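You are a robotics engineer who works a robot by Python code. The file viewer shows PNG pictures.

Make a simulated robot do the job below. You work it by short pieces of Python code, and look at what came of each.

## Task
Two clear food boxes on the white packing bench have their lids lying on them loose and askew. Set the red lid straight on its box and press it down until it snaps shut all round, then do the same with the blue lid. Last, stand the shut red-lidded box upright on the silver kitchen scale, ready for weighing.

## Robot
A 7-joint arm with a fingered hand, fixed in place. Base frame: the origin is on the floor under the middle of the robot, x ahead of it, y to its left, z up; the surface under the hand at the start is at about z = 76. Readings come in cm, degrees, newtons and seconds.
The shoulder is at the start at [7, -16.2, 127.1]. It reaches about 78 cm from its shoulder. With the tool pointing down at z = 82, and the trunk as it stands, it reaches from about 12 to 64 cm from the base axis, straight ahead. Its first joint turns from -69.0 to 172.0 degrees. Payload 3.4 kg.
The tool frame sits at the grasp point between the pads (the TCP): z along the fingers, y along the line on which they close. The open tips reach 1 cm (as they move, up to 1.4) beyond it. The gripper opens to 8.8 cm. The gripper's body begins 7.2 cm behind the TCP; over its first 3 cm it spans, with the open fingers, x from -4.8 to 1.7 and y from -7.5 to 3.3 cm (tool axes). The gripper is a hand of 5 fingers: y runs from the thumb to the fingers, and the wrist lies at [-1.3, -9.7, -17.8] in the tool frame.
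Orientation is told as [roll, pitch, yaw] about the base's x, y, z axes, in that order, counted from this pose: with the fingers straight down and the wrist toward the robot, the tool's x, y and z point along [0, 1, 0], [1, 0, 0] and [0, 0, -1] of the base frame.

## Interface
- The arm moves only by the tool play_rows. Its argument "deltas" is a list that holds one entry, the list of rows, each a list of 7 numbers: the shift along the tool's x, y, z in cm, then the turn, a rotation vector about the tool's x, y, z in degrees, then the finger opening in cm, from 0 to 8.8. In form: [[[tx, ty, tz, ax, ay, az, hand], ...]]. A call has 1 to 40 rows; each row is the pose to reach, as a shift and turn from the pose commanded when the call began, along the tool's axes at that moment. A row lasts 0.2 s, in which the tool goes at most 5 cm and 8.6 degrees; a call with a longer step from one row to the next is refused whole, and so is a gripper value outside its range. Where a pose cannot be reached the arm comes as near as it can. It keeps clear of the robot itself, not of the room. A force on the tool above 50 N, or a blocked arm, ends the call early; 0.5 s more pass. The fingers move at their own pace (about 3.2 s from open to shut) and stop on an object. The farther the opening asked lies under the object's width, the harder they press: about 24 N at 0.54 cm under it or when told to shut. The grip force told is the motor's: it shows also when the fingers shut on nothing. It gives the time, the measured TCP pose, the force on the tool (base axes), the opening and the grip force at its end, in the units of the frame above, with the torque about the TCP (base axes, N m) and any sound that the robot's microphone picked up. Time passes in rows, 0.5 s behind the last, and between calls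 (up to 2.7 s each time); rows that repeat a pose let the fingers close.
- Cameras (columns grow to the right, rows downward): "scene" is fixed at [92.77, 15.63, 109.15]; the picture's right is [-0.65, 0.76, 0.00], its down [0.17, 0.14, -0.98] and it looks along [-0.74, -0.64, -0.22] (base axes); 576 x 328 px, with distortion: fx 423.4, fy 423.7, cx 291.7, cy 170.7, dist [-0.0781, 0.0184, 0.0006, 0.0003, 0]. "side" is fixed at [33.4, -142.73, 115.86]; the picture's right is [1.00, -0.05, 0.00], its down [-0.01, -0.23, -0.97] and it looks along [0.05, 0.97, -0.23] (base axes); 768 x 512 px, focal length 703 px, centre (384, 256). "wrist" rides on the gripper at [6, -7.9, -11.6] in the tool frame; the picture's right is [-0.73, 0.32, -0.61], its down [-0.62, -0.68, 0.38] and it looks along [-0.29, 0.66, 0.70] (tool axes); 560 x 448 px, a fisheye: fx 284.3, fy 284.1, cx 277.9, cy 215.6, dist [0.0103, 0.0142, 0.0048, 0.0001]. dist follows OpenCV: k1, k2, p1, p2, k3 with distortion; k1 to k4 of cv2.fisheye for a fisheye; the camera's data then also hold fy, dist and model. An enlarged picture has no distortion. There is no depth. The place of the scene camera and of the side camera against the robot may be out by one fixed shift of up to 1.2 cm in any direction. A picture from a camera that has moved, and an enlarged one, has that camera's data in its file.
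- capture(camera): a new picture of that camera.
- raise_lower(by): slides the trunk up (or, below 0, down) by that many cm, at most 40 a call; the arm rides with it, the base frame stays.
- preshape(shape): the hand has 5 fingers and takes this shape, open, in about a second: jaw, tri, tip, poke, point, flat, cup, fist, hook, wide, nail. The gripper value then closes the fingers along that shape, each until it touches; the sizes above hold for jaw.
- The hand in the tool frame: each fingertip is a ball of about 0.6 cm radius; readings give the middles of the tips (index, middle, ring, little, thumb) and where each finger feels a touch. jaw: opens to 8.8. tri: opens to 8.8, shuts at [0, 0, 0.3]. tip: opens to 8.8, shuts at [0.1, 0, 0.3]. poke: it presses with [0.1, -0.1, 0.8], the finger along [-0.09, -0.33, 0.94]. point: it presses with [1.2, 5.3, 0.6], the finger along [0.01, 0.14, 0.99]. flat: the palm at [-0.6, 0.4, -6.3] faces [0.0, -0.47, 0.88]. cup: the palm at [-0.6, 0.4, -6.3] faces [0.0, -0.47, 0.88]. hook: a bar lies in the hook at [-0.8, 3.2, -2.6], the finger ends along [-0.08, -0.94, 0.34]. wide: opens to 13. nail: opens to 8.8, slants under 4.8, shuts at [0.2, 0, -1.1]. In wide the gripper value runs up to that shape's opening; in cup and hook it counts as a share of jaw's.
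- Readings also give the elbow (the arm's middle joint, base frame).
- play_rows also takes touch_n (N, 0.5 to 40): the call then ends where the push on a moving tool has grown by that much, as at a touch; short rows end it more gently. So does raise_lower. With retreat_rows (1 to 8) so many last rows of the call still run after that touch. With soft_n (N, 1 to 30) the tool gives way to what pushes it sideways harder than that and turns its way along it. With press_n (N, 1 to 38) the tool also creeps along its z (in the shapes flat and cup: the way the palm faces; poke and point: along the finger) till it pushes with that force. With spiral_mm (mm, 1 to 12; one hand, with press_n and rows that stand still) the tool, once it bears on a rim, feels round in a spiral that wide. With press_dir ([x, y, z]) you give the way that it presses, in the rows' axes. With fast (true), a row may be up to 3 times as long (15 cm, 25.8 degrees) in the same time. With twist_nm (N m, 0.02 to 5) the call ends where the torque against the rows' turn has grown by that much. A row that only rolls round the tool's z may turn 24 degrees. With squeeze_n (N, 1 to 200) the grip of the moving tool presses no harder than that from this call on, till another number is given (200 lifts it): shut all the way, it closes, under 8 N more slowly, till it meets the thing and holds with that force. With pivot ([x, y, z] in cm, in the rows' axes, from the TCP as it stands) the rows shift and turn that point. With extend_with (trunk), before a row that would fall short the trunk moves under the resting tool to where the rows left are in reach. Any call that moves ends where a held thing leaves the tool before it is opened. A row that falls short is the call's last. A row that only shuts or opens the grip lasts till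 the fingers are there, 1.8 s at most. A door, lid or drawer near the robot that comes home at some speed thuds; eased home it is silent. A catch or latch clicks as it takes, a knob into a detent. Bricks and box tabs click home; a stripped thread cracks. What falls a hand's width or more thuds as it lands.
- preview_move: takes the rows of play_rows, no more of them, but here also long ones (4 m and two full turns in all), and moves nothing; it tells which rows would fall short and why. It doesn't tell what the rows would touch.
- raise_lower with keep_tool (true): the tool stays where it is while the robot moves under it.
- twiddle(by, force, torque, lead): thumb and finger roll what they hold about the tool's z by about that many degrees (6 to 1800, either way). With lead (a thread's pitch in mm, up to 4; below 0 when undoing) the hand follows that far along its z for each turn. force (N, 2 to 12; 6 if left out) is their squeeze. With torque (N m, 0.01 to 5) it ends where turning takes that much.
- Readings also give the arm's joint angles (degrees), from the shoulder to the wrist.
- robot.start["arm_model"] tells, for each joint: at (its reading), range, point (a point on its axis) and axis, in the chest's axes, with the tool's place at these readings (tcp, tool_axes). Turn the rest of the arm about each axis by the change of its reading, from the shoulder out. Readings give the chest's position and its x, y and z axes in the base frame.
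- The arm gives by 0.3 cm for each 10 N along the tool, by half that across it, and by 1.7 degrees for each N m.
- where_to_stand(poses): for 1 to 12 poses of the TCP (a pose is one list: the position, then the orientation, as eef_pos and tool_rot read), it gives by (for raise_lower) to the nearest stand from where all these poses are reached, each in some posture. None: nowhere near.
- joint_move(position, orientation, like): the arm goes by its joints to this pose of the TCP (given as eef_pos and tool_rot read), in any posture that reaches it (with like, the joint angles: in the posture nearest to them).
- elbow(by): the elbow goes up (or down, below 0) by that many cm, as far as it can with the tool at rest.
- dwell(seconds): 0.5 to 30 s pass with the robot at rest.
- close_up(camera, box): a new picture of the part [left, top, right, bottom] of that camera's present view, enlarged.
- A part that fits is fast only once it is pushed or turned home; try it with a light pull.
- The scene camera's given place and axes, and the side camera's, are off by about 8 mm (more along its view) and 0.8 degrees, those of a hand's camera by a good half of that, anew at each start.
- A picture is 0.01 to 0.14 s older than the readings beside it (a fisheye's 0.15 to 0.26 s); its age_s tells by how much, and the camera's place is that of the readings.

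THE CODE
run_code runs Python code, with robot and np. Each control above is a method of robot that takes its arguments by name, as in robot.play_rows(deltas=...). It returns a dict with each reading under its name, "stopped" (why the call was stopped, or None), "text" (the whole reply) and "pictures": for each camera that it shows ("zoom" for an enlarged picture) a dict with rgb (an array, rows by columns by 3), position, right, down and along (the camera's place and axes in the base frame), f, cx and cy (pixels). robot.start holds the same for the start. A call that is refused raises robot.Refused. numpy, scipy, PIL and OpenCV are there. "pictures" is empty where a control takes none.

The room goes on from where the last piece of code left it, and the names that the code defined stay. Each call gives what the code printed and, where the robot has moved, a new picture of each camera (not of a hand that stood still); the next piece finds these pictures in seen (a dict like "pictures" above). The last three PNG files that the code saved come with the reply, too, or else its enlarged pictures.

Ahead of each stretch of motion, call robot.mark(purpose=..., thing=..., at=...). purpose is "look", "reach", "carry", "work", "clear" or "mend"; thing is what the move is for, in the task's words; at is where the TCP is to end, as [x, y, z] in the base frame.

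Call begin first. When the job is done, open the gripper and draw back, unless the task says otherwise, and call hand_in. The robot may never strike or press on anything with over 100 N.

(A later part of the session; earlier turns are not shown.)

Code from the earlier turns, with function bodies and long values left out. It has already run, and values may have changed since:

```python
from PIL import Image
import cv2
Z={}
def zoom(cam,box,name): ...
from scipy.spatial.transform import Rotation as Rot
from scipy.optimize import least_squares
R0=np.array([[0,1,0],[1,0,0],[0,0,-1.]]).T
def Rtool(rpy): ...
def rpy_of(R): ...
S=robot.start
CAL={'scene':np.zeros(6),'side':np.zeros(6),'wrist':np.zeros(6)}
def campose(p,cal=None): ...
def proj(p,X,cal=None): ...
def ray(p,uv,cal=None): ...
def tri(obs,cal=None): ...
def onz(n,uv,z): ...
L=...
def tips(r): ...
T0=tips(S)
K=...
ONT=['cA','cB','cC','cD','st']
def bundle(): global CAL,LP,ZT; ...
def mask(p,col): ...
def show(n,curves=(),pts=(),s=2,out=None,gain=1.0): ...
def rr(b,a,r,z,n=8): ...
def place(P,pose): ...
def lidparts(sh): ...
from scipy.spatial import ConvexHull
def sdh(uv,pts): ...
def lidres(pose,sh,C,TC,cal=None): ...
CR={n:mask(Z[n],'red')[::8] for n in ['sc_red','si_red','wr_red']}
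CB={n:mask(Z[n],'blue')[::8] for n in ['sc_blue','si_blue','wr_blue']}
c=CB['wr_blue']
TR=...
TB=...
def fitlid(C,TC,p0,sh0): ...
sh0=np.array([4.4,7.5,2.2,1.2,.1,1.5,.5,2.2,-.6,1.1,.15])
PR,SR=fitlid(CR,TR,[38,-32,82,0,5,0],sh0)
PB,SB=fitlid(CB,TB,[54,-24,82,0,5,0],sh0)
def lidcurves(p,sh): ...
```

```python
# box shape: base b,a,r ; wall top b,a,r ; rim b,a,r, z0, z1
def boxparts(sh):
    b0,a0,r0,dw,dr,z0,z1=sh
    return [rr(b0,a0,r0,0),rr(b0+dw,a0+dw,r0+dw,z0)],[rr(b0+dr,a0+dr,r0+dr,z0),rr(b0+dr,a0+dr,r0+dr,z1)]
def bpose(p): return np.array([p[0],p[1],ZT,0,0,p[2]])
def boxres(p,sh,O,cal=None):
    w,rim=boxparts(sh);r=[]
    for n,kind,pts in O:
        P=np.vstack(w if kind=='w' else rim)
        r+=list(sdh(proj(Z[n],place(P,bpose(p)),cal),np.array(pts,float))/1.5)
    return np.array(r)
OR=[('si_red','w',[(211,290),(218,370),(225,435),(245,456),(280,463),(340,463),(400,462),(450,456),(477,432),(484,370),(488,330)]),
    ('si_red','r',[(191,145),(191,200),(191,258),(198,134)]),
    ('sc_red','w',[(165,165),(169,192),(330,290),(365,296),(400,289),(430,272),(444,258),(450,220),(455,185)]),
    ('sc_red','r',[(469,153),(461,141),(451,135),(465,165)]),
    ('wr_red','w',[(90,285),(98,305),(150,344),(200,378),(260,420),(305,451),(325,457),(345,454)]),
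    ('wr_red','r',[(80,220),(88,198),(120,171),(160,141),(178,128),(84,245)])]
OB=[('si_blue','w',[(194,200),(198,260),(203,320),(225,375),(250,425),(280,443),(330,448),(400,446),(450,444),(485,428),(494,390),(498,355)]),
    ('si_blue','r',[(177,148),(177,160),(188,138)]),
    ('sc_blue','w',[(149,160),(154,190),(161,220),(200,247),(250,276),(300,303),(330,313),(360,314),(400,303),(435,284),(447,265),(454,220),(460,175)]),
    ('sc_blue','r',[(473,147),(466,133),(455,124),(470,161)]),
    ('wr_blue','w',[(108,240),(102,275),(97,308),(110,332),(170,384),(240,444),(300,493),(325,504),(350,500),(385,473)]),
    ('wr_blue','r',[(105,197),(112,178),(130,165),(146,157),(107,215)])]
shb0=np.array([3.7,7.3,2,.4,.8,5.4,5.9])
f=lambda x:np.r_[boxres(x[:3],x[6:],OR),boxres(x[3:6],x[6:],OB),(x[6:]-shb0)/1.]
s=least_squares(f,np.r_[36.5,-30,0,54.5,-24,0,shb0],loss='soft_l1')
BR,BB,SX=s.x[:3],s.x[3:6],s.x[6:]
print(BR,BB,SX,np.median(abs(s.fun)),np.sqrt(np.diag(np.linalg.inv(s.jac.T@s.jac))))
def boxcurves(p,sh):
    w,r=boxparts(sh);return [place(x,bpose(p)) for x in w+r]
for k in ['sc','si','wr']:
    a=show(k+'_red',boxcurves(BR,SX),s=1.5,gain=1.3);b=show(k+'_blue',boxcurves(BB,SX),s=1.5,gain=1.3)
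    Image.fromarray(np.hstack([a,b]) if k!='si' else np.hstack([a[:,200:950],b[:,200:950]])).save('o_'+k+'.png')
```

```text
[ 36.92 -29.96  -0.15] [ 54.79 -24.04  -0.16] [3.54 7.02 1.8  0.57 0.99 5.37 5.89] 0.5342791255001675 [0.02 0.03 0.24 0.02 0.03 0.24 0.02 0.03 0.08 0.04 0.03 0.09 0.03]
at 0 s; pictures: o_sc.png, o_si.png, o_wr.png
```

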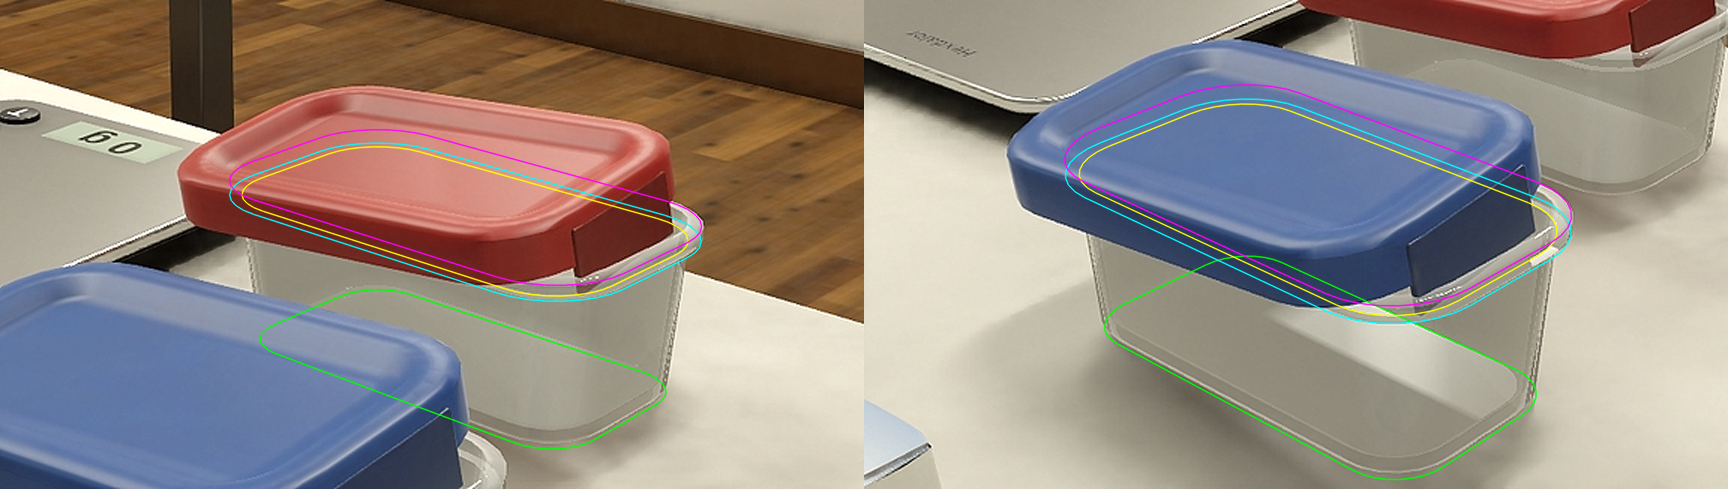

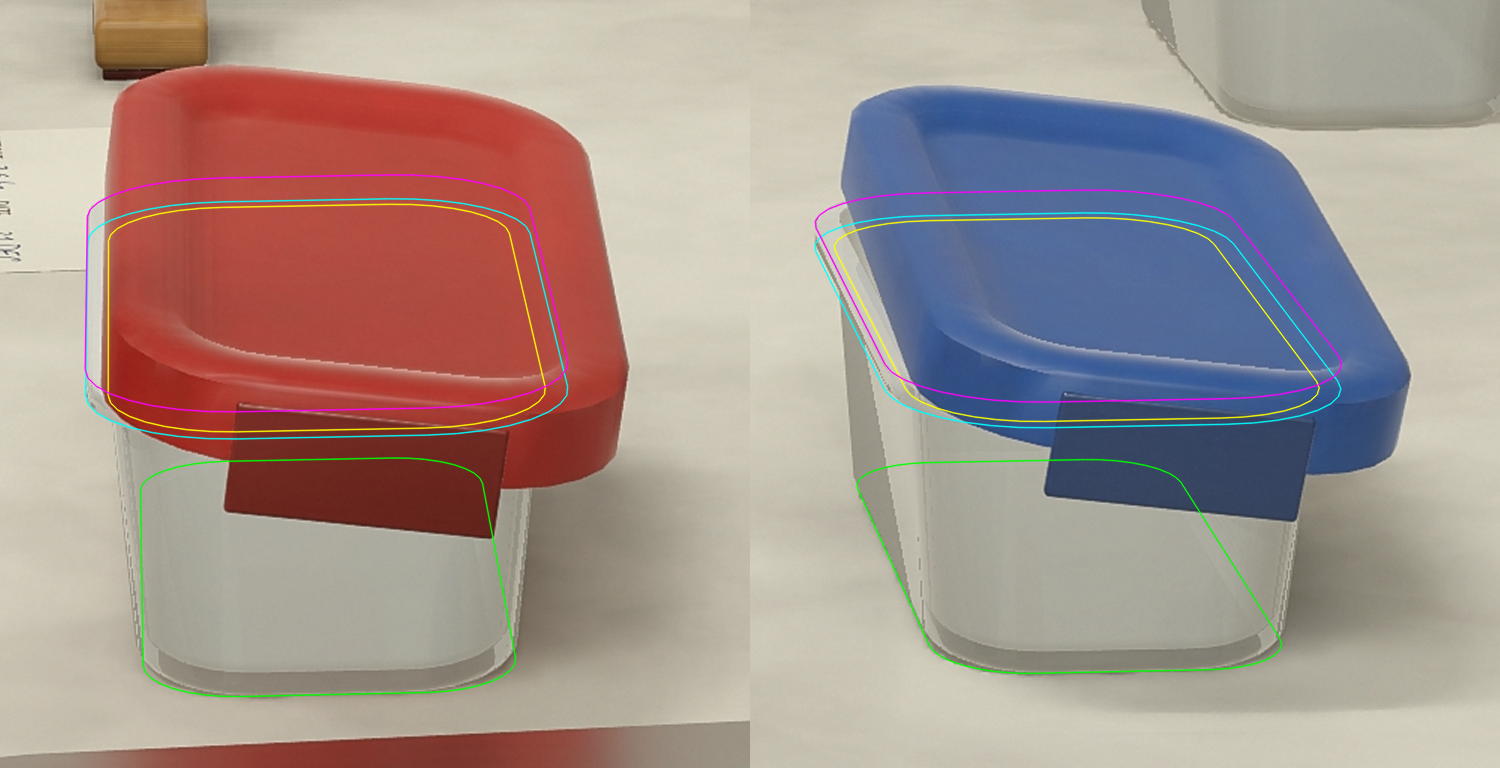

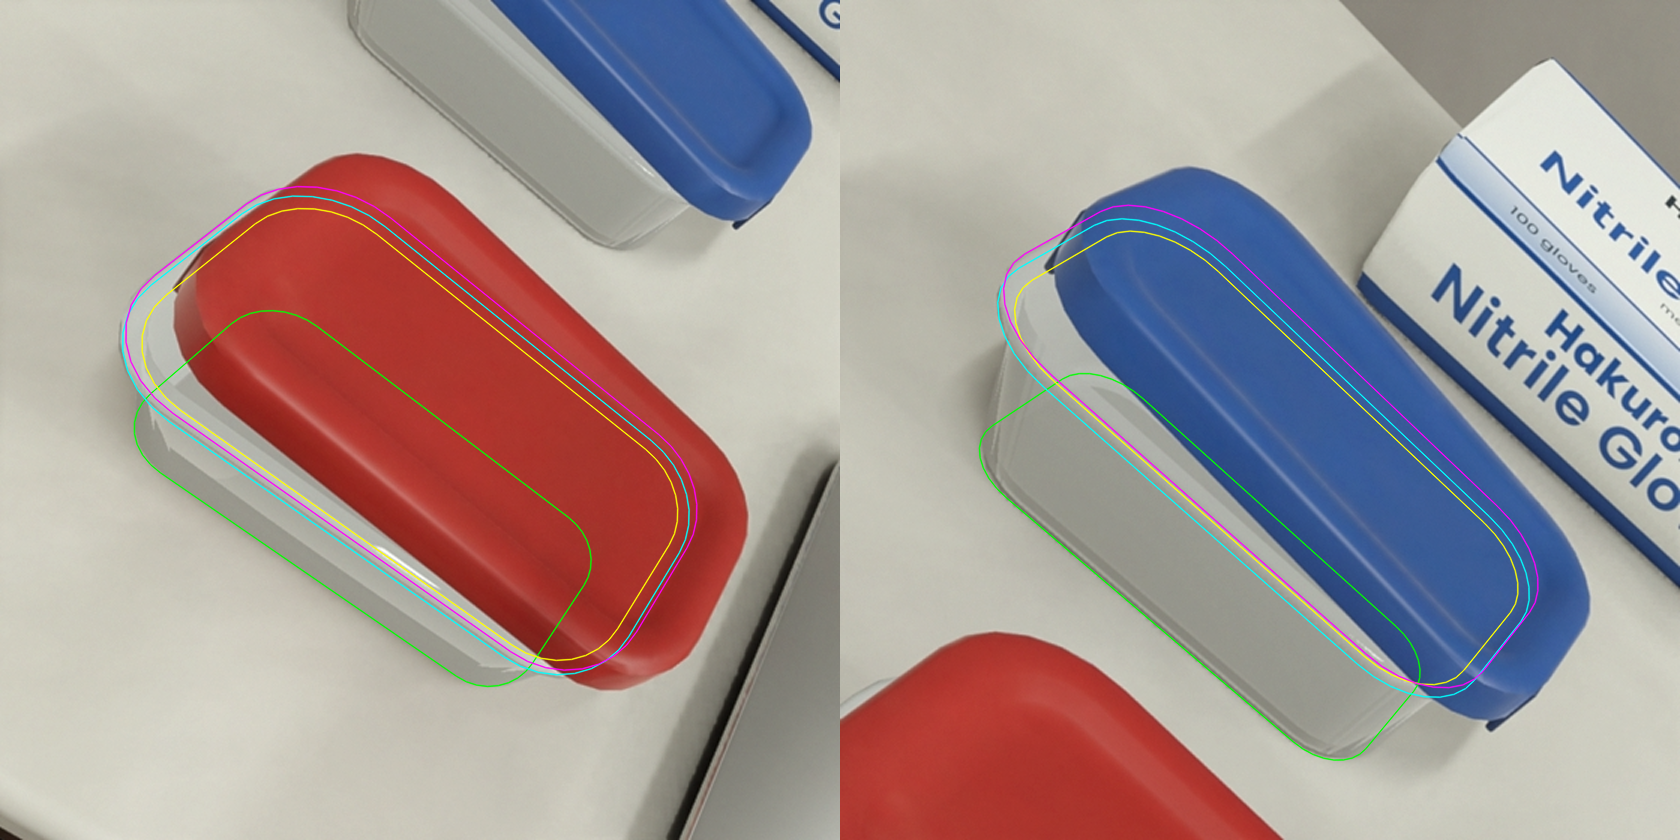

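```python
from scipy.spatial.transform import Slerp
from scipy.interpolate import splprep,splev
SL=np.array([4.8,8.4,2.95,1.48,0,1.65,.15,2.46,-.92,1.2,.04])
sc=[onz('si_scale',uv,78.05) for uv in [(100,218),(300,209),(540,198),(615,222),(695,345),(640,376),(350,391),(110,402),(60,375),(46,245)]]
print(np.array(sc))
last=S
def cur(): return np.array(last['eef_pos'],float),Rtool(last['tool_rot']),last['opening']
def rows_from(poses,base=None):
    p0,Rr,_=base or cur()
    return [[*map(float,Rr.T@(p-p0)),*map(float,Rot.from_matrix(Rr.T@R).as_rotvec(degrees=True)),float(g)] for p,R,g in poses]
def bez(ctrl,t):
    P=np.array(ctrl,float)
    while len(P)>1: P=P[:-1]*(1-t)+P[1:]*t
    return P[0]
def path(ctrl,Ra,Rb,ga,gb,n,rot=(0,.8),gr=(0,.6)):
    ts=np.linspace(0,1,400);P=np.array([bez(ctrl,t) for t in ts]);sl=np.r_[0,np.cumsum(np.linalg.norm(np.diff(P,axis=0),axis=1))]+1e-9*ts
    sp=Slerp([0,1],Rot.from_matrix([Ra,Rb]));out=[]
    ease=lambda u:(1-np.cos(np.pi*np.clip(u,0,1)))/2
    for i in range(1,n+1):
        u=i/n;t=np.interp(ease(u)*sl[-1],sl,ts)
        out.append((bez(ctrl,t),sp(ease((u-rot[0])/(rot[1]-rot[0]))).as_matrix(),ga+(gb-ga)*np.clip((u-gr[0])/(gr[1]-gr[0]),0,1)))
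    return out
def play(poses,**kw):
    global last
    last=robot.play_rows(deltas=[rows_from(poses)],**kw);print(last['text']);return last
Rg=Rtool(PR[3:6]); pg=place(np.array([[0,0.4,0.85]]),PR)[0]
print(pg)
p0,Ra,g=cur()
ps=path([p0,[pg[0]-1,pg[1]-1,98],pg-Rg[:,2]*9,pg],Ra,Rg,8.8,8.8,14)
print(robot.preview_move(deltas=[rows_from(ps)])['text'])
print(robot.where_to_stand(poses=[[*pg,5.5,7.3,0],[55.5,-24.8,83,5.5,7.3,0],[54.8,-24,82,0,0,0],[54.8,-18,82,0,0,0],[43,-52,84,0,0,0],[37,-30,82,0,0,0]])['text'])
```

```text
[[ 31.6  -44.22  78.05]
 [ 39.39 -43.74  78.05]
 [ 48.9  -43.13  78.05]
 [ 51.38 -45.9   78.05]
 [ 52.05 -57.59  78.05]
 [ 49.71 -59.99  78.05]
 [ 39.97 -60.58  78.05]
 [ 32.07 -60.96  78.05]
 [ 30.39 -58.74  78.05]
 [ 29.59 -46.92  78.05]]
[ 37.64 -30.7   83.03]
would fall short: row 10, 11, 12, 13, 14 (row 10: joint 1 at its end (1 is at the shoulder); short by 0.8 cm and 0.0 degrees; another posture of the arm reaches the last pose; with extend_with the robot looks for a place from which the rows are in reach)
fingertips at the last pose, as now bent (base frame): [[42.5, -30.0, 82.3], [42.5, -31.4, 82.0], [42.6, -32.8, 82.2], [42.6, -34.3, 83.7], [32.6, -30.6, 83.6]]
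by: -20.0
at 0 s; pictures: scene, wrist, side
```

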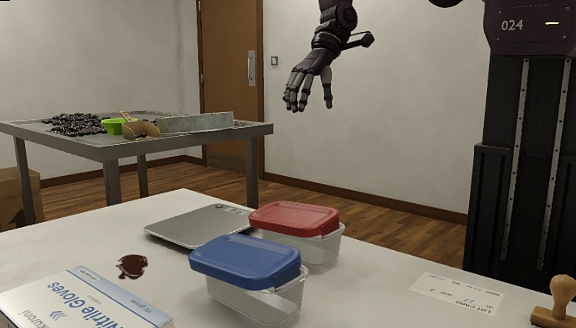

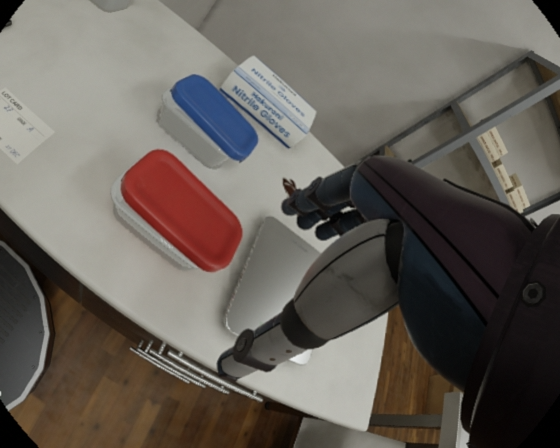

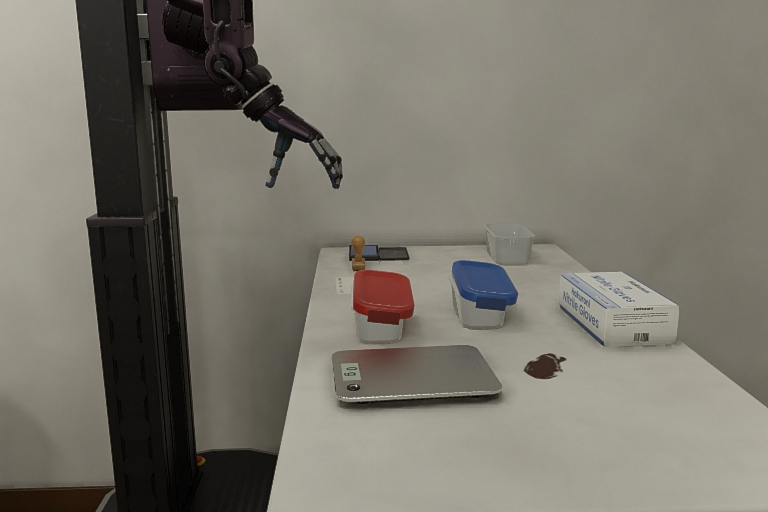

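```python
AM=S['arm_model'];at=np.array(AM['at']);rng=np.array(AM['range'])
def fk(q,dz=0):
    R=np.eye(3);t=np.zeros(3);el=None
    for i in range(7):
        a=np.array(AM['axis'][i]);p=np.array(AM['point'][i])
        if i==3: el=R@p+t
        Ri=Rot.from_rotvec(a/np.linalg.norm(a)*np.radians(q[i]-at[i])).as_matrix()
        t=t+R@(p-Ri@p);R=R@Ri
    C=np.array(S['chest axes']).T;c=np.array(S['chest position'])+[0,0,dz]
    return c+C@(R@np.array(AM['tcp'])+t),C@R@np.array(AM['tool_axes']).T,c+C@el
def ik(p,R,q0,dz,w=0.002,wl=0.02):
    def f(q):
        a,B,_=fk(q,dz);m=np.minimum(q-rng[:,0],rng[:,1]-q)
        return np.r_[a-p,Rot.from_matrix(B@R.T).as_rotvec(degrees=True)*.5,w*(q-q0),wl*np.maximum(0,15-m)]
    s=least_squares(f,np.clip(q0,rng[:,0]+.01,rng[:,1]-.01),bounds=(rng[:,0],rng[:,1]))
    return s.x,np.linalg.norm(s.fun[:6])
tg=[(pg,Rg),([37,-30,82],R0),([55.5,-24.8,83],Rg),([54.8,-24,82],R0),([54.8,-18,82],R0),([37,-30,90],R0),([43,-52,84],R0),([43,-52,98],R0)]
for dz in [0,-8,-12,-16,-20]:
    q=at.copy();print('dz',dz)
    for p,R in tg:
        q,e=ik(np.array(p),R,q,dz);print('  ',np.array(p),q.round(0),round(e,2),fk(q,dz)[2].round(0))
```

```text
dz 0
   [ 37.64 -30.7   83.03] [-66. 123.  -0. 114. 162.  24. -38.] 5.26 [ 23. -42. 131.]
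   [ 37 -30  82] [-66. 117.  -0. 119. 160.  34. -46.] 6.99 [ 21. -44. 130.]
   [ 55.5 -24.8  83. ] [-66. 147.   5.  99. 164.  12. -14.] 11.3 [ 32. -33. 135.]
   [ 54.8 -24.   82. ] [-66. 147.   4. 103. 164.  22. -18.] 12.28 [ 32. -33. 135.]
   [ 54.8 -18.   82. ] [-66. 147.   8. 106. 164.  23. -19.] 14.07 [ 32. -33. 135.]
   [ 37 -30  90] [-66. 132.  -5. 125. 160.  45. -32.] 0.07 [ 27. -39. 133.]
   [ 43 -52  84] [-66. 111.  -0.  82.  83.  12.  29.] 5.83 [ 18. -45. 129.]
   [ 43 -52  98] [-51. 128. -26.  82.  71.  26.  59.] 0.0 [ 23. -41. 137.]
dz -8
   [ 37.64 -30.7   83.03] [-60. 136.  -9. 119. 153.  29. -17.] 0.02 [ 27. -38. 127.]
   [ 37 -30  82] [-66. 132.  -5. 125. 160.  45. -32.] 0.07 [ 27. -39. 125.]
   [ 55.5 -24.8  83. ] [-66. 147.   8.  94. 164.   6. -14.] 4.63 [ 32. -33. 127.]
   [ 54.8 -24.   82. ] [-66. 147.   7. 100. 164.  20. -18.] 5.69 [ 32. -33. 127.]
   [ 54.8 -18.   82. ] [-66. 147.  10. 104. 164.  22. -19.] 8.35 [ 32. -33. 127.]
   [ 37 -30  90] [-46. 141. -19. 134. 158.  41. -23.] 0.03 [ 26. -36. 133.]
   [ 43 -52  84] [-66. 104.  17.  76. 159. -11. -57.] 0.23 [ 15. -46. 120.]
   [ 43 -52  98] [-16. 114. -24.  86. 149. -21. -39.] 0.0 [ 13. -45. 130.]
dz -12
   [ 37.64 -30.7   83.03] [-50. 138. -15. 124. 152.  26. -15.] 0.01 [ 26. -37. 127.]
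   [ 37 -30  82] [-56. 138. -13. 130. 158.  44. -26.] 0.02 [ 27. -37. 125.]
   [ 55.5 -24.8  83. ] [-66. 147.  10.  90. 164.   2. -14.] 2.47 [ 32. -33. 123.]
   [ 54.8 -24.   82. ] [-66. 147.   8.  98. 164.  18. -18.] 3.72 [ 32. -33. 123.]
   [ 54.8 -18.   82. ] [-66. 147.  12. 102. 164.  21. -19.] 6.79 [ 32. -33. 123.]
   [ 37 -30  90] [-36. 144. -23. 137. 158.  35. -22.] 0.03 [ 23. -35. 133.]
   [ 43 -52  84] [-45. 104.  -1.  80. 149. -14. -45.] 0.0 [ 14. -46. 119.]
   [ 43 -52  98] [-10. 118. -26.  87. 149. -26. -36.] 0.0 [ 12. -44. 128.]
dz -16
   [ 37.64 -30.7   83.03] [-40. 141. -20. 127. 152.  21. -14.] 0.02 [ 24. -37. 127.]
   [ 37 -30  82] [-46. 141. -19. 134. 158.  41. -23.] 0.03 [ 26. -36. 125.]
   [ 55.5 -24.8  83. ] [-64. 141.  24.  92.  83. -18.  61.] 0.02 [ 30. -35. 120.]
   [ 54.8 -24.   82. ] [-65. 140.  25. 101.  41. -27.  98.] 0.02 [ 30. -35. 119.]
   [ 54.8 -18.   82. ] [-66. 147.  28. 104.  40. -32. 107.] 0.52 [ 32. -32. 120.]
   [ 37 -30  90] [-15. 129. -21. 139.  21. -28. 108.] 0.01 [ 14. -41. 128.]
   [ 43 -52  84] [-36. 116. -19.  83.  13.  15. 101.] 0.0 [ 17. -44. 120.]
   [ 43 -52  98] [-17. 132. -34.  86.  11.  28. 114.] 0.0 [ 15. -40. 129.]
dz -20
   [ 37.64 -30.7   83.03] [-31. 143. -23. 130. 152.  15. -12.] 0.02 [ 22. -36. 126.]
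   [ 37 -30  82] [-36. 144. -23. 137. 158.  35. -22.] 0.03 [ 23. -35. 125.]
   [ 55.5 -24.8  83. ] [-58. 139.  25.  94.  92. -23.  53.] 0.01 [ 29. -36. 118.]
   [ 54.8 -24.   82. ] [-59. 137.  27. 104.  52. -29.  86.] 0.01 [ 28. -36. 117.]
   [ 54.8 -18.   82. ] [-63. 143.  34. 106.  51. -37.  93.] 0.01 [ 31. -34. 116.]
   [ 37 -30  90] [ -5. 132. -22. 140.  40. -24.  93.] 0.01 [ 11. -40. 127.]
   [ 43 -52  84] [-31. 124. -28.  86.  29.  19.  92.] 0.0 [ 17. -42. 120.]
   [ 43 -52  98] [-12. 134. -33.  84.   2.  33. 124.] 0.0 [ 14. -40. 126.]
at 0 s; pictures: none, as the robot has not moved
```

```python
for dz in [16,19,22,25]:
    u=np.array([0,0,dz])
    seq=[(pg+[0,0,3],Rg),(pg,Rg),([37,-29.6,85],R0),([37,-29.6,81.5],R0),([37,-30,88],R0),([37,-24,82],R0),([37,-36,82],R0),([37,-30,90],R0),([55.5,-24.8,90],Rg),([55.5,-24.8,83],Rg),([54.8,-23.6,85],R0),([54.8,-23.6,81],R0),([54.8,-24,87],R0),([57,-18,81],R0),([57,-30,81],R0),([54.8,-24,90],R0),([37,-30,90],R0),([37,-30,80],R0),([37,-30,87],R0),([43,-52,87],R0),([43,-52,82],R0),([43,-52,96],R0)]
    print(dz,robot.preview_move(deltas=[rows_from([(np.array(p)+u,R,8.8) for p,R in seq])])['text'])
```

```text
16 would fall short: row 6, 9, 10, 11, 12, 13, 14, 15, 16, 17 (row 6: joint 2, 5 at its end (1 is at the shoulder); short by 4.3 cm and 0.0 degrees; another posture of the arm reaches the last pose; with extend_with the robot looks for a place from which the rows are in reach)
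fingertips at the last pose, as now bent (base frame): [[47.9, -51.3, 111.8], [48.0, -52.7, 111.7], [48.0, -54.1, 112.0], [47.8, -55.4, 113.6], [38.0, -51.8, 111.9]]
19 would fall short: row 6, 8, 9, 10, 11, 12, 13, 14, 15, 16, 17 (row 6: joint 2, 5 at its end (1 is at the shoulder); short by 6.5 cm and 0.0 degrees; another posture of the arm reaches the last pose; with extend_with the robot looks for a place from which the rows are in reach)
fingertips at the last pose, as now bent (base frame): [[47.9, -51.3, 114.8], [48.0, -52.7, 114.7], [48.0, -54.1, 115.0], [47.8, -55.4, 116.6], [38.0, -51.8, 114.9]]
22 would fall short: row 5, 6, 8, 9, 10, 11, 12, 13, 14, 15, 16, 17, 18, 19 (row 5: joint 2, 5 at its end (1 is at the shoulder); short by 2.1 cm and 0.0 degrees; another posture of the arm reaches the last pose; with extend_with the robot looks for a place from which the rows are in reach)
fingertips at the last pose, as now bent (base frame): [[47.9, -51.3, 117.8], [48.0, -52.7, 117.7], [48.0, -54.1, 118.0], [47.8, -55.4, 119.6], [38.0, -51.8, 117.9]]
25 would fall short: row 3, 5, 6, 7, 8, 9, 10, 11, 12, 13, 14, 15, 16, 17, 18, 19 (row 3: joint 2, 5 at its end (1 is at the shoulder); short by 1.3 cm and 5.0 degrees; another posture of the arm reaches the last pose; with extend_with the robot looks for a place from which the rows are in reach)
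fingertips at the last pose, as now bent (base frame): [[47.9, -51.3, 120.8], [48.0, -52.7, 120.7], [48.0, -54.1, 121.0], [47.8, -55.4, 122.6], [38.0, -51.8, 120.9]]
at 0 s; pictures: scene, wrist, side
```

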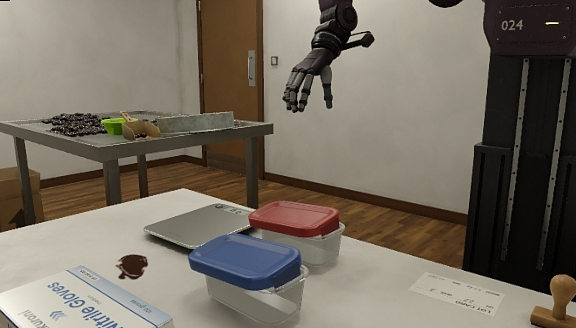

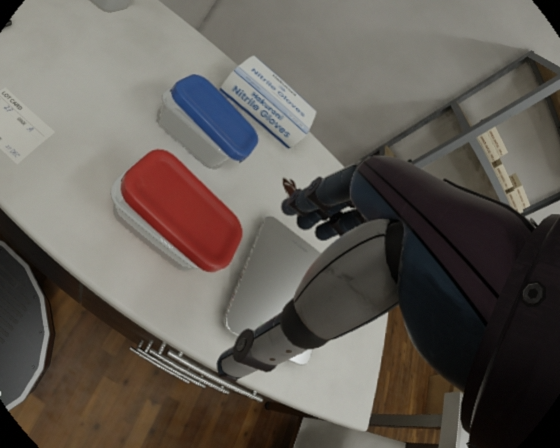

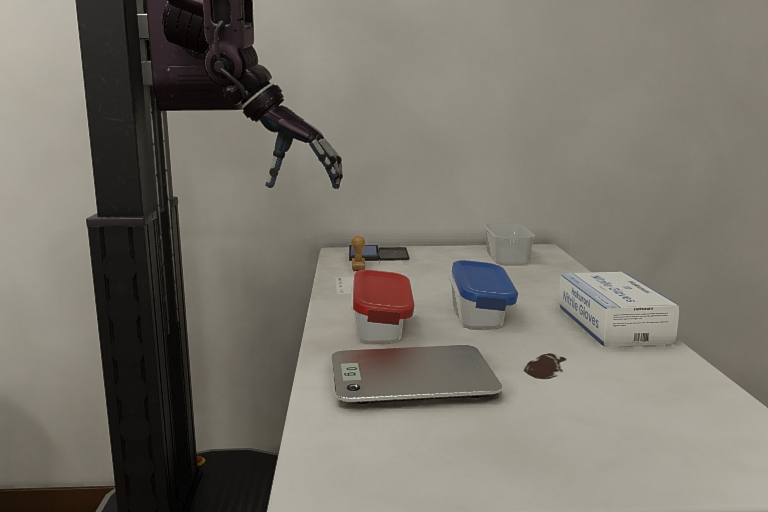

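```python
rs=np.random.RandomState(0)
def ikm(p,R,q0,dz):
    def f(q):
        a,B,_=fk(q,dz);m=np.minimum(q-rng[:,0],rng[:,1]-q)
        return np.r_[a-p,Rot.from_matrix(B@R.T).as_rotvec(degrees=True)*.5,0.0005*(q-q0),0.01*np.maximum(0,35-m)]
    s=least_squares(f,np.clip(q0,rng[:,0]+.01,rng[:,1]-.01),bounds=(rng[:,0],rng[:,1]),max_nfev=60)
    return s.x,np.linalg.norm(s.fun[:6])
for dz in [0,-20]:
  for p in [[37,-30,83],[54.8,-24,82]]:
    sols=[]
    for i in range(24):
        q,e=ikm(np.array(p),R0,rs.uniform(rng[:,0],rng[:,1]),dz)
        if e<.2: sols.append(q)
    print(dz,p)
    for q in sorted(sols,key=lambda q:q[0]): print('   ',q.round(0),np.minimum(q-rng[:,0],rng[:,1]-q).min().round(0),fk(q,dz)[2].round(0))
```

```text
0 [37, -30, 83]
    [-19.  47.  -7. 113.  25. -49.  28.] 31.0 [  3. -39. 106.]
    [-18.  50.  -9. 113.  24. -48.  32.] 31.0 [  3. -40. 107.]
    [-18.  51. -10. 113.  23. -47.  33.] 31.0 [  3. -40. 107.]
    [-18.  52. -12. 113.  23. -47.  35.] 31.0 [  4. -40. 108.]
    [ -18.   52.  -12.  113. -157.   47. -145.] 7.0 [  4. -40. 108.]
    [ -18.   52.  -12.  113. -157.   47. -145.] 7.0 [  4. -40. 108.]
    [ -18.   52.  -12.  113. -157.   47. -145.] 7.0 [  4. -40. 108.]
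    [ -18.   52.  -12.  113. -157.   47. -145.] 7.0 [  4. -40. 108.]
    [-18.  53. -12. 113.  23. -46.  36.] 31.0 [  4. -40. 108.]
    [-17.  53. -13. 113.  22. -46.  37.] 31.0 [  4. -41. 108.]
    [-17.  53. -13. 113.  22. -46.  37.] 31.0 [  4. -41. 108.]
    [-15.  58. -19. 113.  20. -44.  44.] 31.0 [  5. -42. 110.]
    [  9.  72. -55. 113.   9. -39.  73.] 31.0 [ 10. -45. 116.]
    [ 16.  73. -64. 113.   6. -39.  78.] 31.0 [ 11. -45. 116.]
    [  56.   73. -112.  113.   -3.  -38.   99.] 31.0 [ 16. -45. 120.]
    [  78.   -7.  140.  113.  -21.  -77. -139.] 4.0 [ 37. -14. 118.]
    [  78.   -7.  140.  113.  -21.  -77. -139.] 4.0 [ 37. -14. 118.]
    [ 83.  -0. 147. 113. 156.  73.  32.] 0.0 [ 37. -17. 121.]
    [ 83.  -0. 147. 113. 156.  73.  32.] 0.0 [ 37. -17. 121.]
    [ 83.  -0. 147. 113. 156.  73.  32.] 0.0 [ 37. -17. 121.]
0 [54.8, -24, 82]
    [ 30.  39. -45.  79.  28. -48.  34.] 33.0 [ 21. -34. 106.]
    [ 30.  39. -46.  79.  28. -47.  35.] 34.0 [ 21. -34. 106.]
    [ 31.  40. -48.  79.  29. -47.  37.] 34.0 [ 22. -34. 107.]
    [ 31.  40. -48.  79.  29. -47.  37.] 34.0 [ 22. -34. 107.]
    [ 44. -23.  72.  78. 164.  59. 115.] 0.0 [ 28.  -7. 106.]
    [  46.   46.  -76.   79. -149.   39. -125.] 15.0 [ 24. -36. 111.]
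    [  49.   46.  -81.   79. -149.   38. -122.] 15.0 [ 25. -37. 112.]
    [  49.   46.  -82.   79. -149.   38. -121.] 15.0 [ 25. -37. 112.]
    [  50.   46.  -82.   79. -149.   38. -121.] 15.0 [ 25. -37. 112.]
    [  62.   46. -103.   79.   29.  -33.   74.] 44.0 [ 27. -36. 116.]
    [  67.   45. -112.   79.   28.  -31.   81.] 35.0 [ 28. -36. 117.]
    [  67.   45. -112.   79.   28.  -31.   81.] 35.0 [ 28. -36. 117.]
    [  73.  -20.  122.   79.  -29.  -47. -102.] 3.0 [ 35.  -8. 117.]
    [  73.  -20.  122.   79.  -29.  -47. -102.] 3.0 [ 35.  -8. 117.]
    [ 75. -18. 126.  79. 151.  46.  75.] 5.0 [ 35.  -9. 118.]
    [ 75. -18. 126.  79. 151.  46.  75.] 5.0 [ 36.  -9. 118.]
    [ 75. -18. 126.  79. 151.  45.  75.] 5.0 [ 36.  -9. 118.]
    [ 75. -18. 126.  79. 151.  45.  75.] 5.0 [ 36.  -9. 118.]
-20 [37, -30, 83]
    [-37.  79.  27. 138.  49. -63.  49.] 6.0 [  6. -47. 102.]
    [-37.  79.  26. 138.  49. -63.  49.] 6.0 [  6. -47. 102.]
    [-37.  79.  26. 138.  49. -63.  49.] 6.0 [  6. -47. 102.]
    [-34. 147. -25. 138. 156.  34. -18.] 0.0 [ 23. -34. 127.]
    [-14. 113. -18. 138.  31. -37.  87.] 6.0 [ 12. -45. 117.]
    [-14. 113. -18. 138.  31. -37.  87.] 6.0 [ 12. -45. 117.]
    [-13. 112. -18. 138.  32. -38.  86.] 6.0 [ 12. -45. 117.]
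    [-11. 110. -19. 138.  34. -39.  82.] 6.0 [ 11. -46. 116.]
    [ -8. 107. -20. 138.  37. -41.  78.] 6.0 [ 11. -46. 115.]
    [  4. 101. -28. 138.  42. -46.  69.] 6.0 [  9. -47. 112.]
    [  6. 100. -29. 138.  42. -47.  68.] 6.0 [  9. -47. 111.]
    [  19.   97.  -40.  138. -136.   49. -116.] 6.0 [  8. -47. 110.]
    [ 25.  96. -45. 138.  44. -50.  63.] 6.0 [  8. -47. 109.]
    [ 123.   -1.  137.  138.  -49.  -64. -149.] 6.0 [ 34. -18. 122.]
    [127.   4. 141. 138. 132.  59.  26.] 6.0 [ 33. -20. 124.]
    [127.   4. 141. 138. 132.  59.  26.] 6.0 [ 33. -20. 124.]
    [127.   4. 141. 138. 132.  58.  26.] 6.0 [ 33. -20. 124.]
    [127.   4. 141. 138. 132.  58.  26.] 6.0 [ 33. -20. 124.]
    [127.   4. 141. 138. 132.  58.  26.] 6.0 [ 33. -20. 124.]
-20 [54.8, -24, 82]
    [-61. 135.  30. 104.  53. -31.  83.] 5.0 [ 28. -37. 116.]
    [-61. 135.  30. 104.  53. -31.  83.] 5.0 [ 28. -37. 116.]
    [ -60.  136.   29.  104. -127.   30.  -96.] 6.0 [ 28. -37. 116.]
    [  88.   59. -102.  104.   54.  -53.   59.] 28.0 [ 25. -41. 106.]
    [  96.   58. -113.  104.   55.  -50.   63.] 31.0 [ 26. -41. 108.]
    [  96.   58. -113.  104.   55.  -49.   63.] 32.0 [ 26. -41. 108.]
    [  96.   58. -113.  104. -125.   49. -117.] 32.0 [ 26. -41. 108.]
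    [  96.   58. -113.  104.   55.  -49.   63.] 32.0 [ 26. -41. 108.]
    [  96.   58. -113.  104.   55.  -49.   63.] 32.0 [ 26. -41. 108.]
    [  96.   58. -113.  104. -125.   49. -117.] 32.0 [ 26. -41. 108.]
    [  96.   58. -113.  104. -125.   49. -117.] 32.0 [ 26. -41. 108.]
    [  96.   58. -113.  104.   55.  -49.   63.] 32.0 [ 26. -41. 108.]
    [  96.   58. -113.  104. -125.   49. -117.] 32.0 [ 26. -41. 108.]
    [  96.   58. -113.  104. -125.   49. -117.] 32.0 [ 26. -41. 108.]
    [110. -22. 133. 104. 125.  49.  79.] 1.0 [ 35.  -6. 115.]
at 0 s; pictures: none, as the robot has not moved
```

```python
ppre=pg-Rg[:,2]*11
print(ppre)
for q0 in [[-30,50,5,120,30,-60,30],[-17,53,-13,113,22,-46,37],[-15,70,-19,113,20,-44,54],[9,72,-55,113,9,-39,73],[-10,85,-35,113,9,-39,80],[30,73,-75,113,6,-39,78]]:
    q,e=ik(ppre,Rg,np.array(q0,float),0)
    print(q.round(0),round(e,2),fk(q)[2])
    print(np.array([np.r_[fk(at+(q-at)*t)[0],rpy_of(fk(at+(q-at)*t)[1])] for t in np.linspace(0,1,7)]).round(0))
```

```text
[ 39.03 -31.75  93.89]
[-11.  60.   2. 119.  51. -66.  27.] 0.0 [  6.78 -43.08 111.64]
[[ 25. -36. 102.  -0.   0.   0.]
 [ 26. -28.  99.  16.   2.  12.]
 [ 27. -24.  98.  23.   2.  24.]
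 [ 29. -22.  96.  23.   2.  30.]
 [ 33. -23.  95.  17.   3.  28.]
 [ 37. -27.  94.  10.   5.  18.]
 [ 39. -32.  94.   6.   7.   0.]]
[-11.  69.  -6. 119.  53. -58.  35.] 0.0 [  7.7  -45.02 115.69]
[[ 25. -36. 102.  -0.   0.   0.]
 [ 26. -29.  99.  15.   3.  11.]
 [ 27. -25.  98.  22.   3.  20.]
 [ 29. -24.  96.  23.   4.  26.]
 [ 32. -24.  95.  18.   6.  25.]
 [ 36. -27.  94.  12.   7.  16.]
 [ 39. -32.  94.   6.   7.   0.]]
[ -5.  78. -18. 119.  52. -50.  42.] 0.0 [  9.04 -46.17 119.43]
[[ 25. -36. 102.  -0.   0.   0.]
 [ 26. -30. 100.  14.   3.   8.]
 [ 27. -27.  98.  21.   4.  16.]
 [ 28. -25.  97.  22.   6.  21.]
 [ 31. -26.  95.  19.   8.  21.]
 [ 35. -28.  94.  12.   9.  14.]
 [ 39. -32.  94.   6.   7.   0.]]
[ 21.  84. -48. 119.  51. -43.  49.] 0.0 [ 10.61 -46.68 122.74]
[[ 25. -36. 102.  -0.   0.   0.]
 [ 26. -32. 100.  13.   2.   5.]
 [ 26. -29.  99.  20.   4.  10.]
 [ 27. -28.  97.  22.   7.  14.]
 [ 30. -29.  95.  19.   9.  14.]
 [ 34. -30.  94.  13.  10.   9.]
 [ 39. -32.  94.   6.   7.   0.]]
[  7.  82. -32. 119.  52. -46.  46.] 0.0 [ 10.   -46.55 121.54]
[[ 25. -36. 102.  -0.   0.   0.]
 [ 26. -31. 100.  13.   2.   7.]
 [ 26. -28.  99.  20.   4.  13.]
 [ 28. -27.  97.  22.   7.  17.]
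 [ 30. -28.  95.  19.   9.  17.]
 [ 34. -29.  94.  12.   9.  11.]
 [ 39. -32.  94.   6.   7.   0.]]
[ 40.  85. -69. 119.  51. -42.  51.] 0.0 [ 11.12 -46.73 123.68]
[[ 25. -36. 102.  -0.   0.   0.]
 [ 26. -33. 101.  12.   1.   2.]
 [ 26. -31.  99.  20.   3.   6.]
 [ 27. -30.  97.  22.   6.   9.]
 [ 29. -30.  95.  20.   9.  10.]
 [ 33. -31.  94.  14.  10.   7.]
 [ 39. -32.  94.   6.   7.   0.]]
at 0 s; pictures: none, as the robot has not moved
```

```python
robot.mark(purpose='reach',thing='red lid',at=[float(v) for v in pg])
last=robot.preshape(shape='wide');print(last['text'])
q,e=ik(ppre,Rg,np.array([10,75,-35,119,52,-48,44.]),0)
last=robot.joint_move(position=[float(v) for v in ppre],orientation=[float(v) for v in PR[3:6]],like=[float(v) for v in q]);print(last['text'])
```

```text
time: 0.9
eef_pos: [25.54, -35.77, 101.93]
tool_rot: [0.2, 0.0, -0.1]
ft_force: [0.6, 0.0, -0.2]
wrist_torque: [0.03, -0.02, -0.05]
opening: 12.61
grasp_force: 0.0
shape: wide
fingertips: [[0.51, 6.89, -0.98], [-0.9, 6.99, -1.03], [-2.27, 6.96, -1.31], [-3.79, 6.22, -2.82], [0.0, -7.02, -1.19]]
joint angles: [-20.5, 136.2, -58.3, 143.7, 126.2, 40.3, -17.4]
elbow: [15.92, -39.41, 146.02]
trunk travel left (down, up): [-75.7, 18.3]
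chest position: [-0.07, -0.29, 127.1]
chest axes: [[1.0, 0.0, 0.0001], [0.0, 1.0, 0.0022], [-0.0001, -0.0022, 1.0]]
time: 3.2
eef_pos: [39.1, -31.77, 93.93]
tool_rot: [5.5, 7.4, 0.2]
ft_force: [1.9, 0.7, -0.7]
wrist_torque: [0.0, 0.02, 0.0]
opening: 13.0
grasp_force: 0.1
shape: wide
fingertips: [[0.53, 6.95, -1.44], [-0.93, 7.07, -1.11], [-2.29, 7.06, -1.41], [-3.8, 6.53, -3.17], [0.06, -7.09, -1.28]]
joint angles: [7.7, 82.0, -33.4, 119.1, 51.6, -46.2, 46.8]
elbow: [9.94, -46.55, 121.29]
trunk travel left (down, up): [-75.7, 18.3]
chest position: [-0.07, -0.31, 127.13]
chest axes: [[1.0, 0.0, 0.0001], [0.0, 1.0, 0.0023], [-0.0001, -0.0023, 1.0]]
at 3 s; pictures: scene, wrist, side
```

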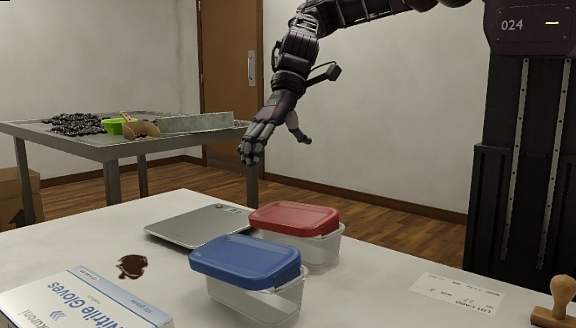

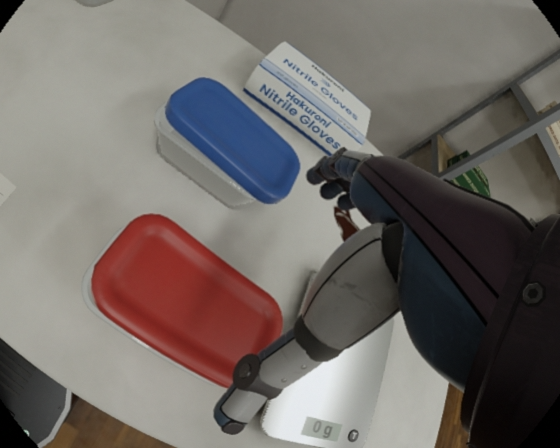

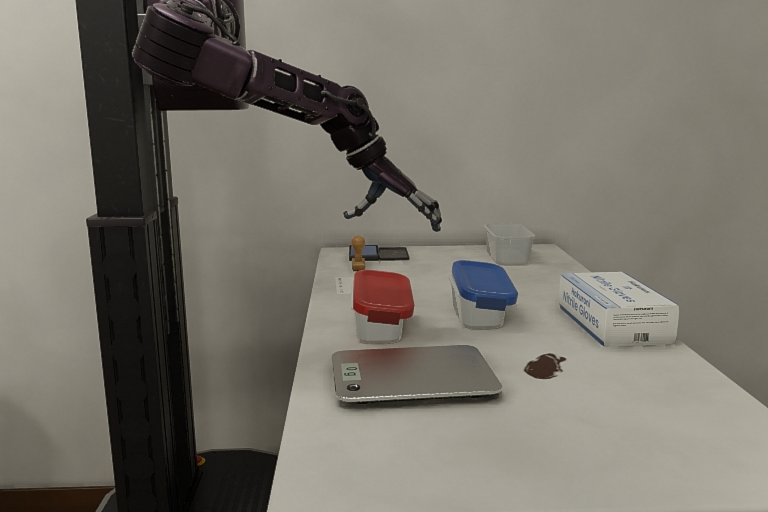

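```python
def zoom(cam,box,name,save=True):
    p=robot.close_up(camera=cam,box=[int(v) for v in box])['pictures']['zoom'];p['cam']=cam;Z[name]=p
    if save: Image.fromarray(p['rgb']).save(name+'.png')
    return p
zoom('wrist',[75,200,295,400],'w2_red',0);zoom('wrist',[235,35,385,165],'w2_glove',0);zoom('wrist',[145,70,310,215],'w2_blue',0)
zoom('wrist',[280,385,380,448],'w2_disp',0)
zoom('side',[330,160,458,245],'s2_hand',0);zoom('scene',[225,110,325,170],'c2_hand',0)
T2=tips(last)
Image.fromarray(np.hstack([show('w2_red',lidcurves(PR,SL)[:3]+boxcurves(BR,SX)[3:],s=1.5),show('w2_blue',lidcurves(PB,SL)[:3]+boxcurves(BB,SX)[::3],s=1.5)])).save('a.png')
Image.fromarray(np.hstack([show('w2_glove',pts=proj(Z['w2_glove'],np.array([LP['g%d'%i] for i in range(1,9)])),s=1),show('w2_disp',s=1)])).save('b.png')
im=np.zeros((512,768+576,3),np.uint8);im[:,:768]=show('s2_hand',pts=proj(Z['s2_hand'],T2),s=1);im[:326,768:]=show('c2_hand',pts=proj(Z['c2_hand'],T2),s=1)
Image.fromarray(im).save('c.png')
print(proj(Z['w2_glove'],np.array([LP['g%d'%i] for i in range(1,9)])));print(proj(Z['w2_disp'],np.array([LP[k] for k in ['T','d1','d2','d3','d4']]))+[560,0])
print(proj(Z['s2_hand'],T2),proj(Z['c2_hand'],T2)+[768,0])
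```

```text
[[442.43 446.5 ]
 [109.15 154.47]
 [384.24 413.27]
 [295.36 295.45]
 [186.78 242.39]
 [348.96 534.17]
 [469.43 346.42]
 [182.29  80.61]]
[[943.81 398.17]
 [874.32 304.9 ]
 [853.07 429.17]
 [660.64 358.45]
 [690.38 225.48]]
[[629.02 383.14]
 [637.32 410.67]
 [644.1  414.46]
 [640.33 364.05]
 [110.45 335.46]] [[ 960.9   286.  ]
 [ 926.21  295.41]
 [ 894.02  283.76]
 [ 862.88  222.17]
 [1238.83  174.59]]
at 3 s; pictures: a.png, b.png, c.png
```

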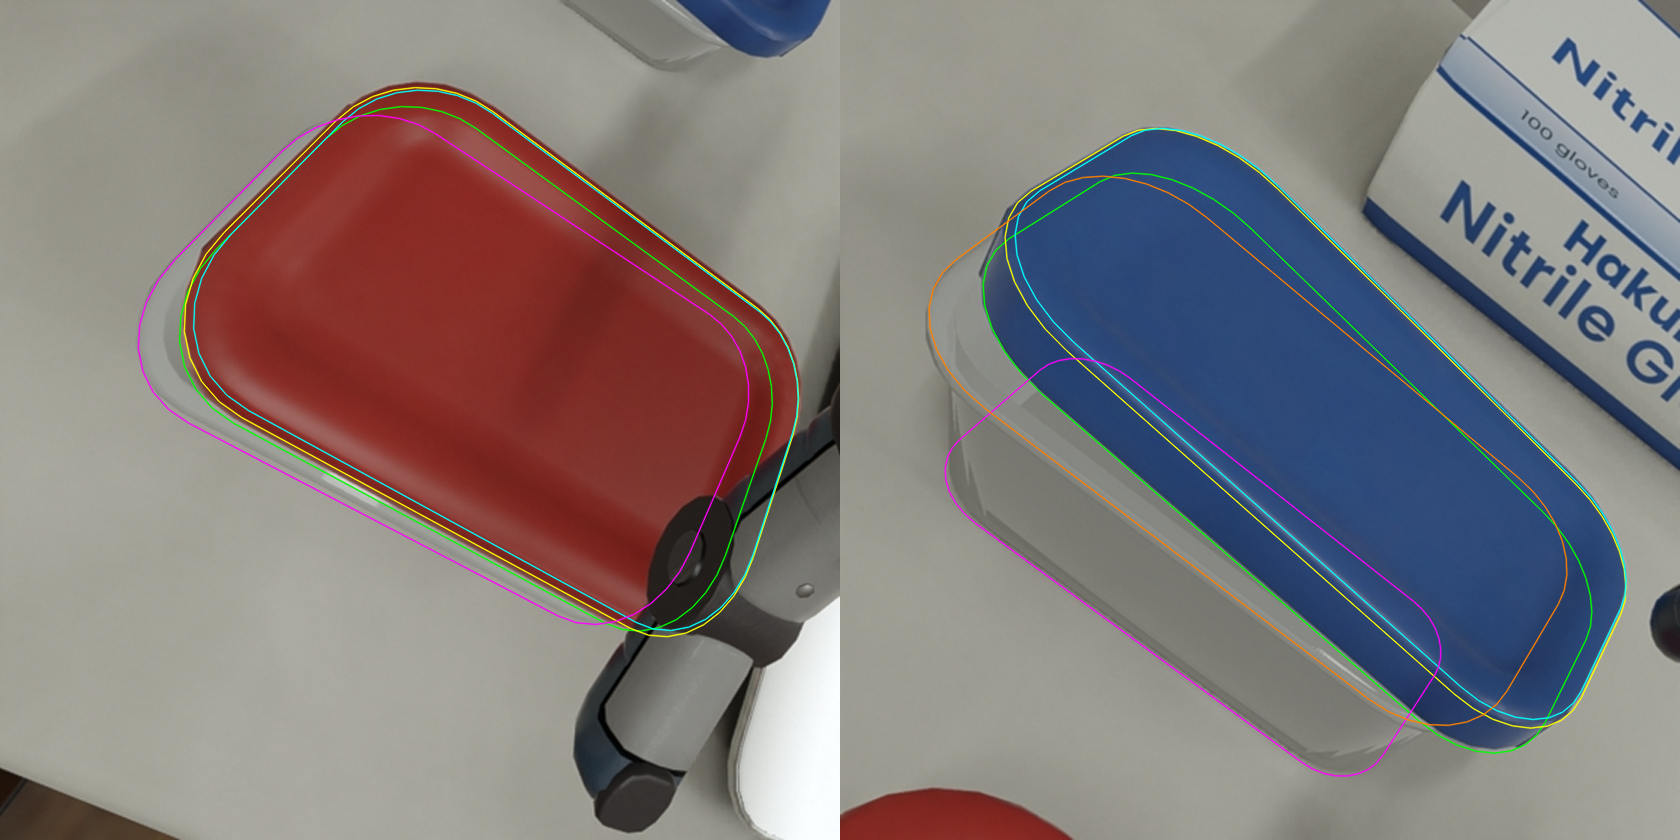

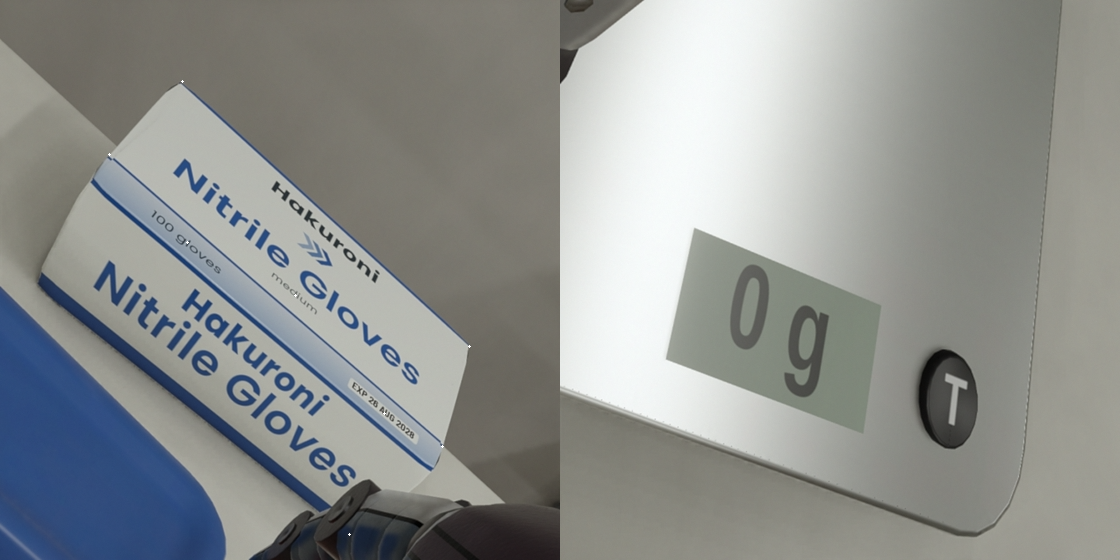

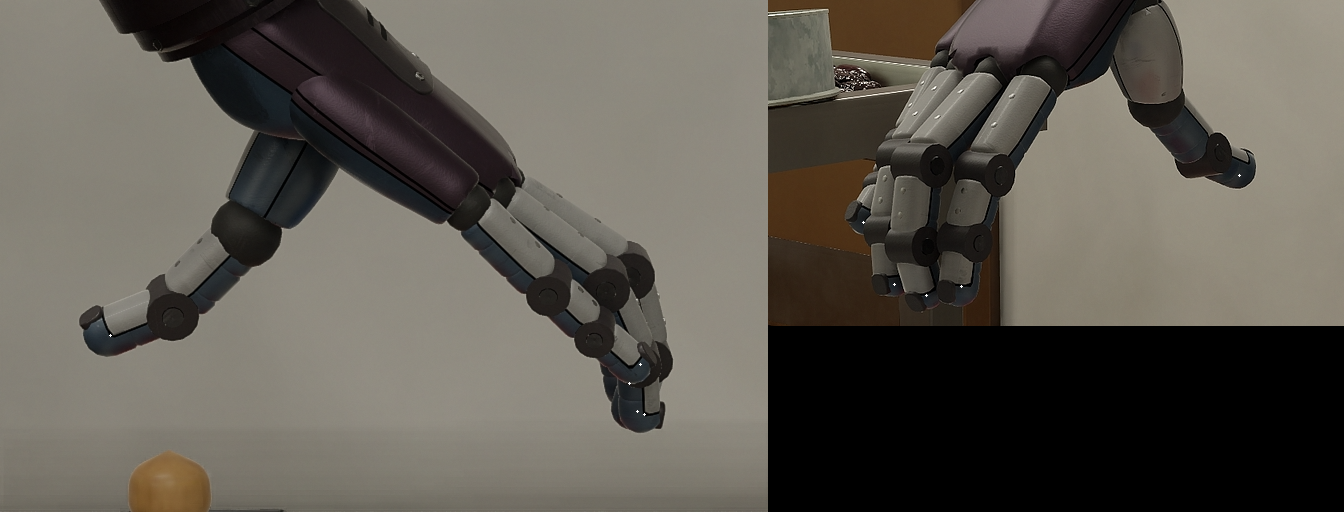

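```python
p0,Ra,g=cur()
p1=pg-Rg[:,2]*1.8
ps=path([p0,p1],Ra,Rg,13,11.0,7,gr=(0,.7))
print(robot.preview_move(deltas=[rows_from(ps)])['text'])
play(ps)
zoom('side',[320,225,448,330],'s3');zoom('scene',[235,160,355,250],'c3')
```

```text
every row is in reach
fingertips at the last pose, as now bent (base frame): [[44.9, -30.5, 85.2], [45.0, -31.8, 84.9], [45.0, -33.3, 85.0], [44.6, -34.9, 86.7], [30.9, -31.0, 86.9]]
time: 5.9
eef_pos: [37.73, -30.8, 84.84]
tool_rot: [5.5, 7.4, 0.2]
ft_force: [0.2, 0.3, -0.7]
wrist_torque: [-0.04, -0.04, -0.03]
opening: 10.99
grasp_force: 0.0
shape: wide
fingertips: [[0.47, 5.99, -0.37], [-0.89, 6.03, -0.41], [-2.32, 6.1, -0.64], [-3.58, 5.85, -2.35], [-0.03, -6.15, -0.55]]
joint angles: [2.3, 70.5, -37.5, 110.2, 37.9, -40.9, 47.8]
elbow: [9.87, -44.68, 115.41]
joints allow a turn about the tool's z of: [40.0, -20.0]
trunk travel left (down, up): [-75.7, 18.3]
chest position: [-0.06, -0.3, 127.13]
chest axes: [[1.0, 0.0, 0.0], [0.0, 1.0, 0.0023], [0.0, -0.0023, 1.0]]
at 6 s; pictures: scene, wrist, side, s3.png, c3.png
```

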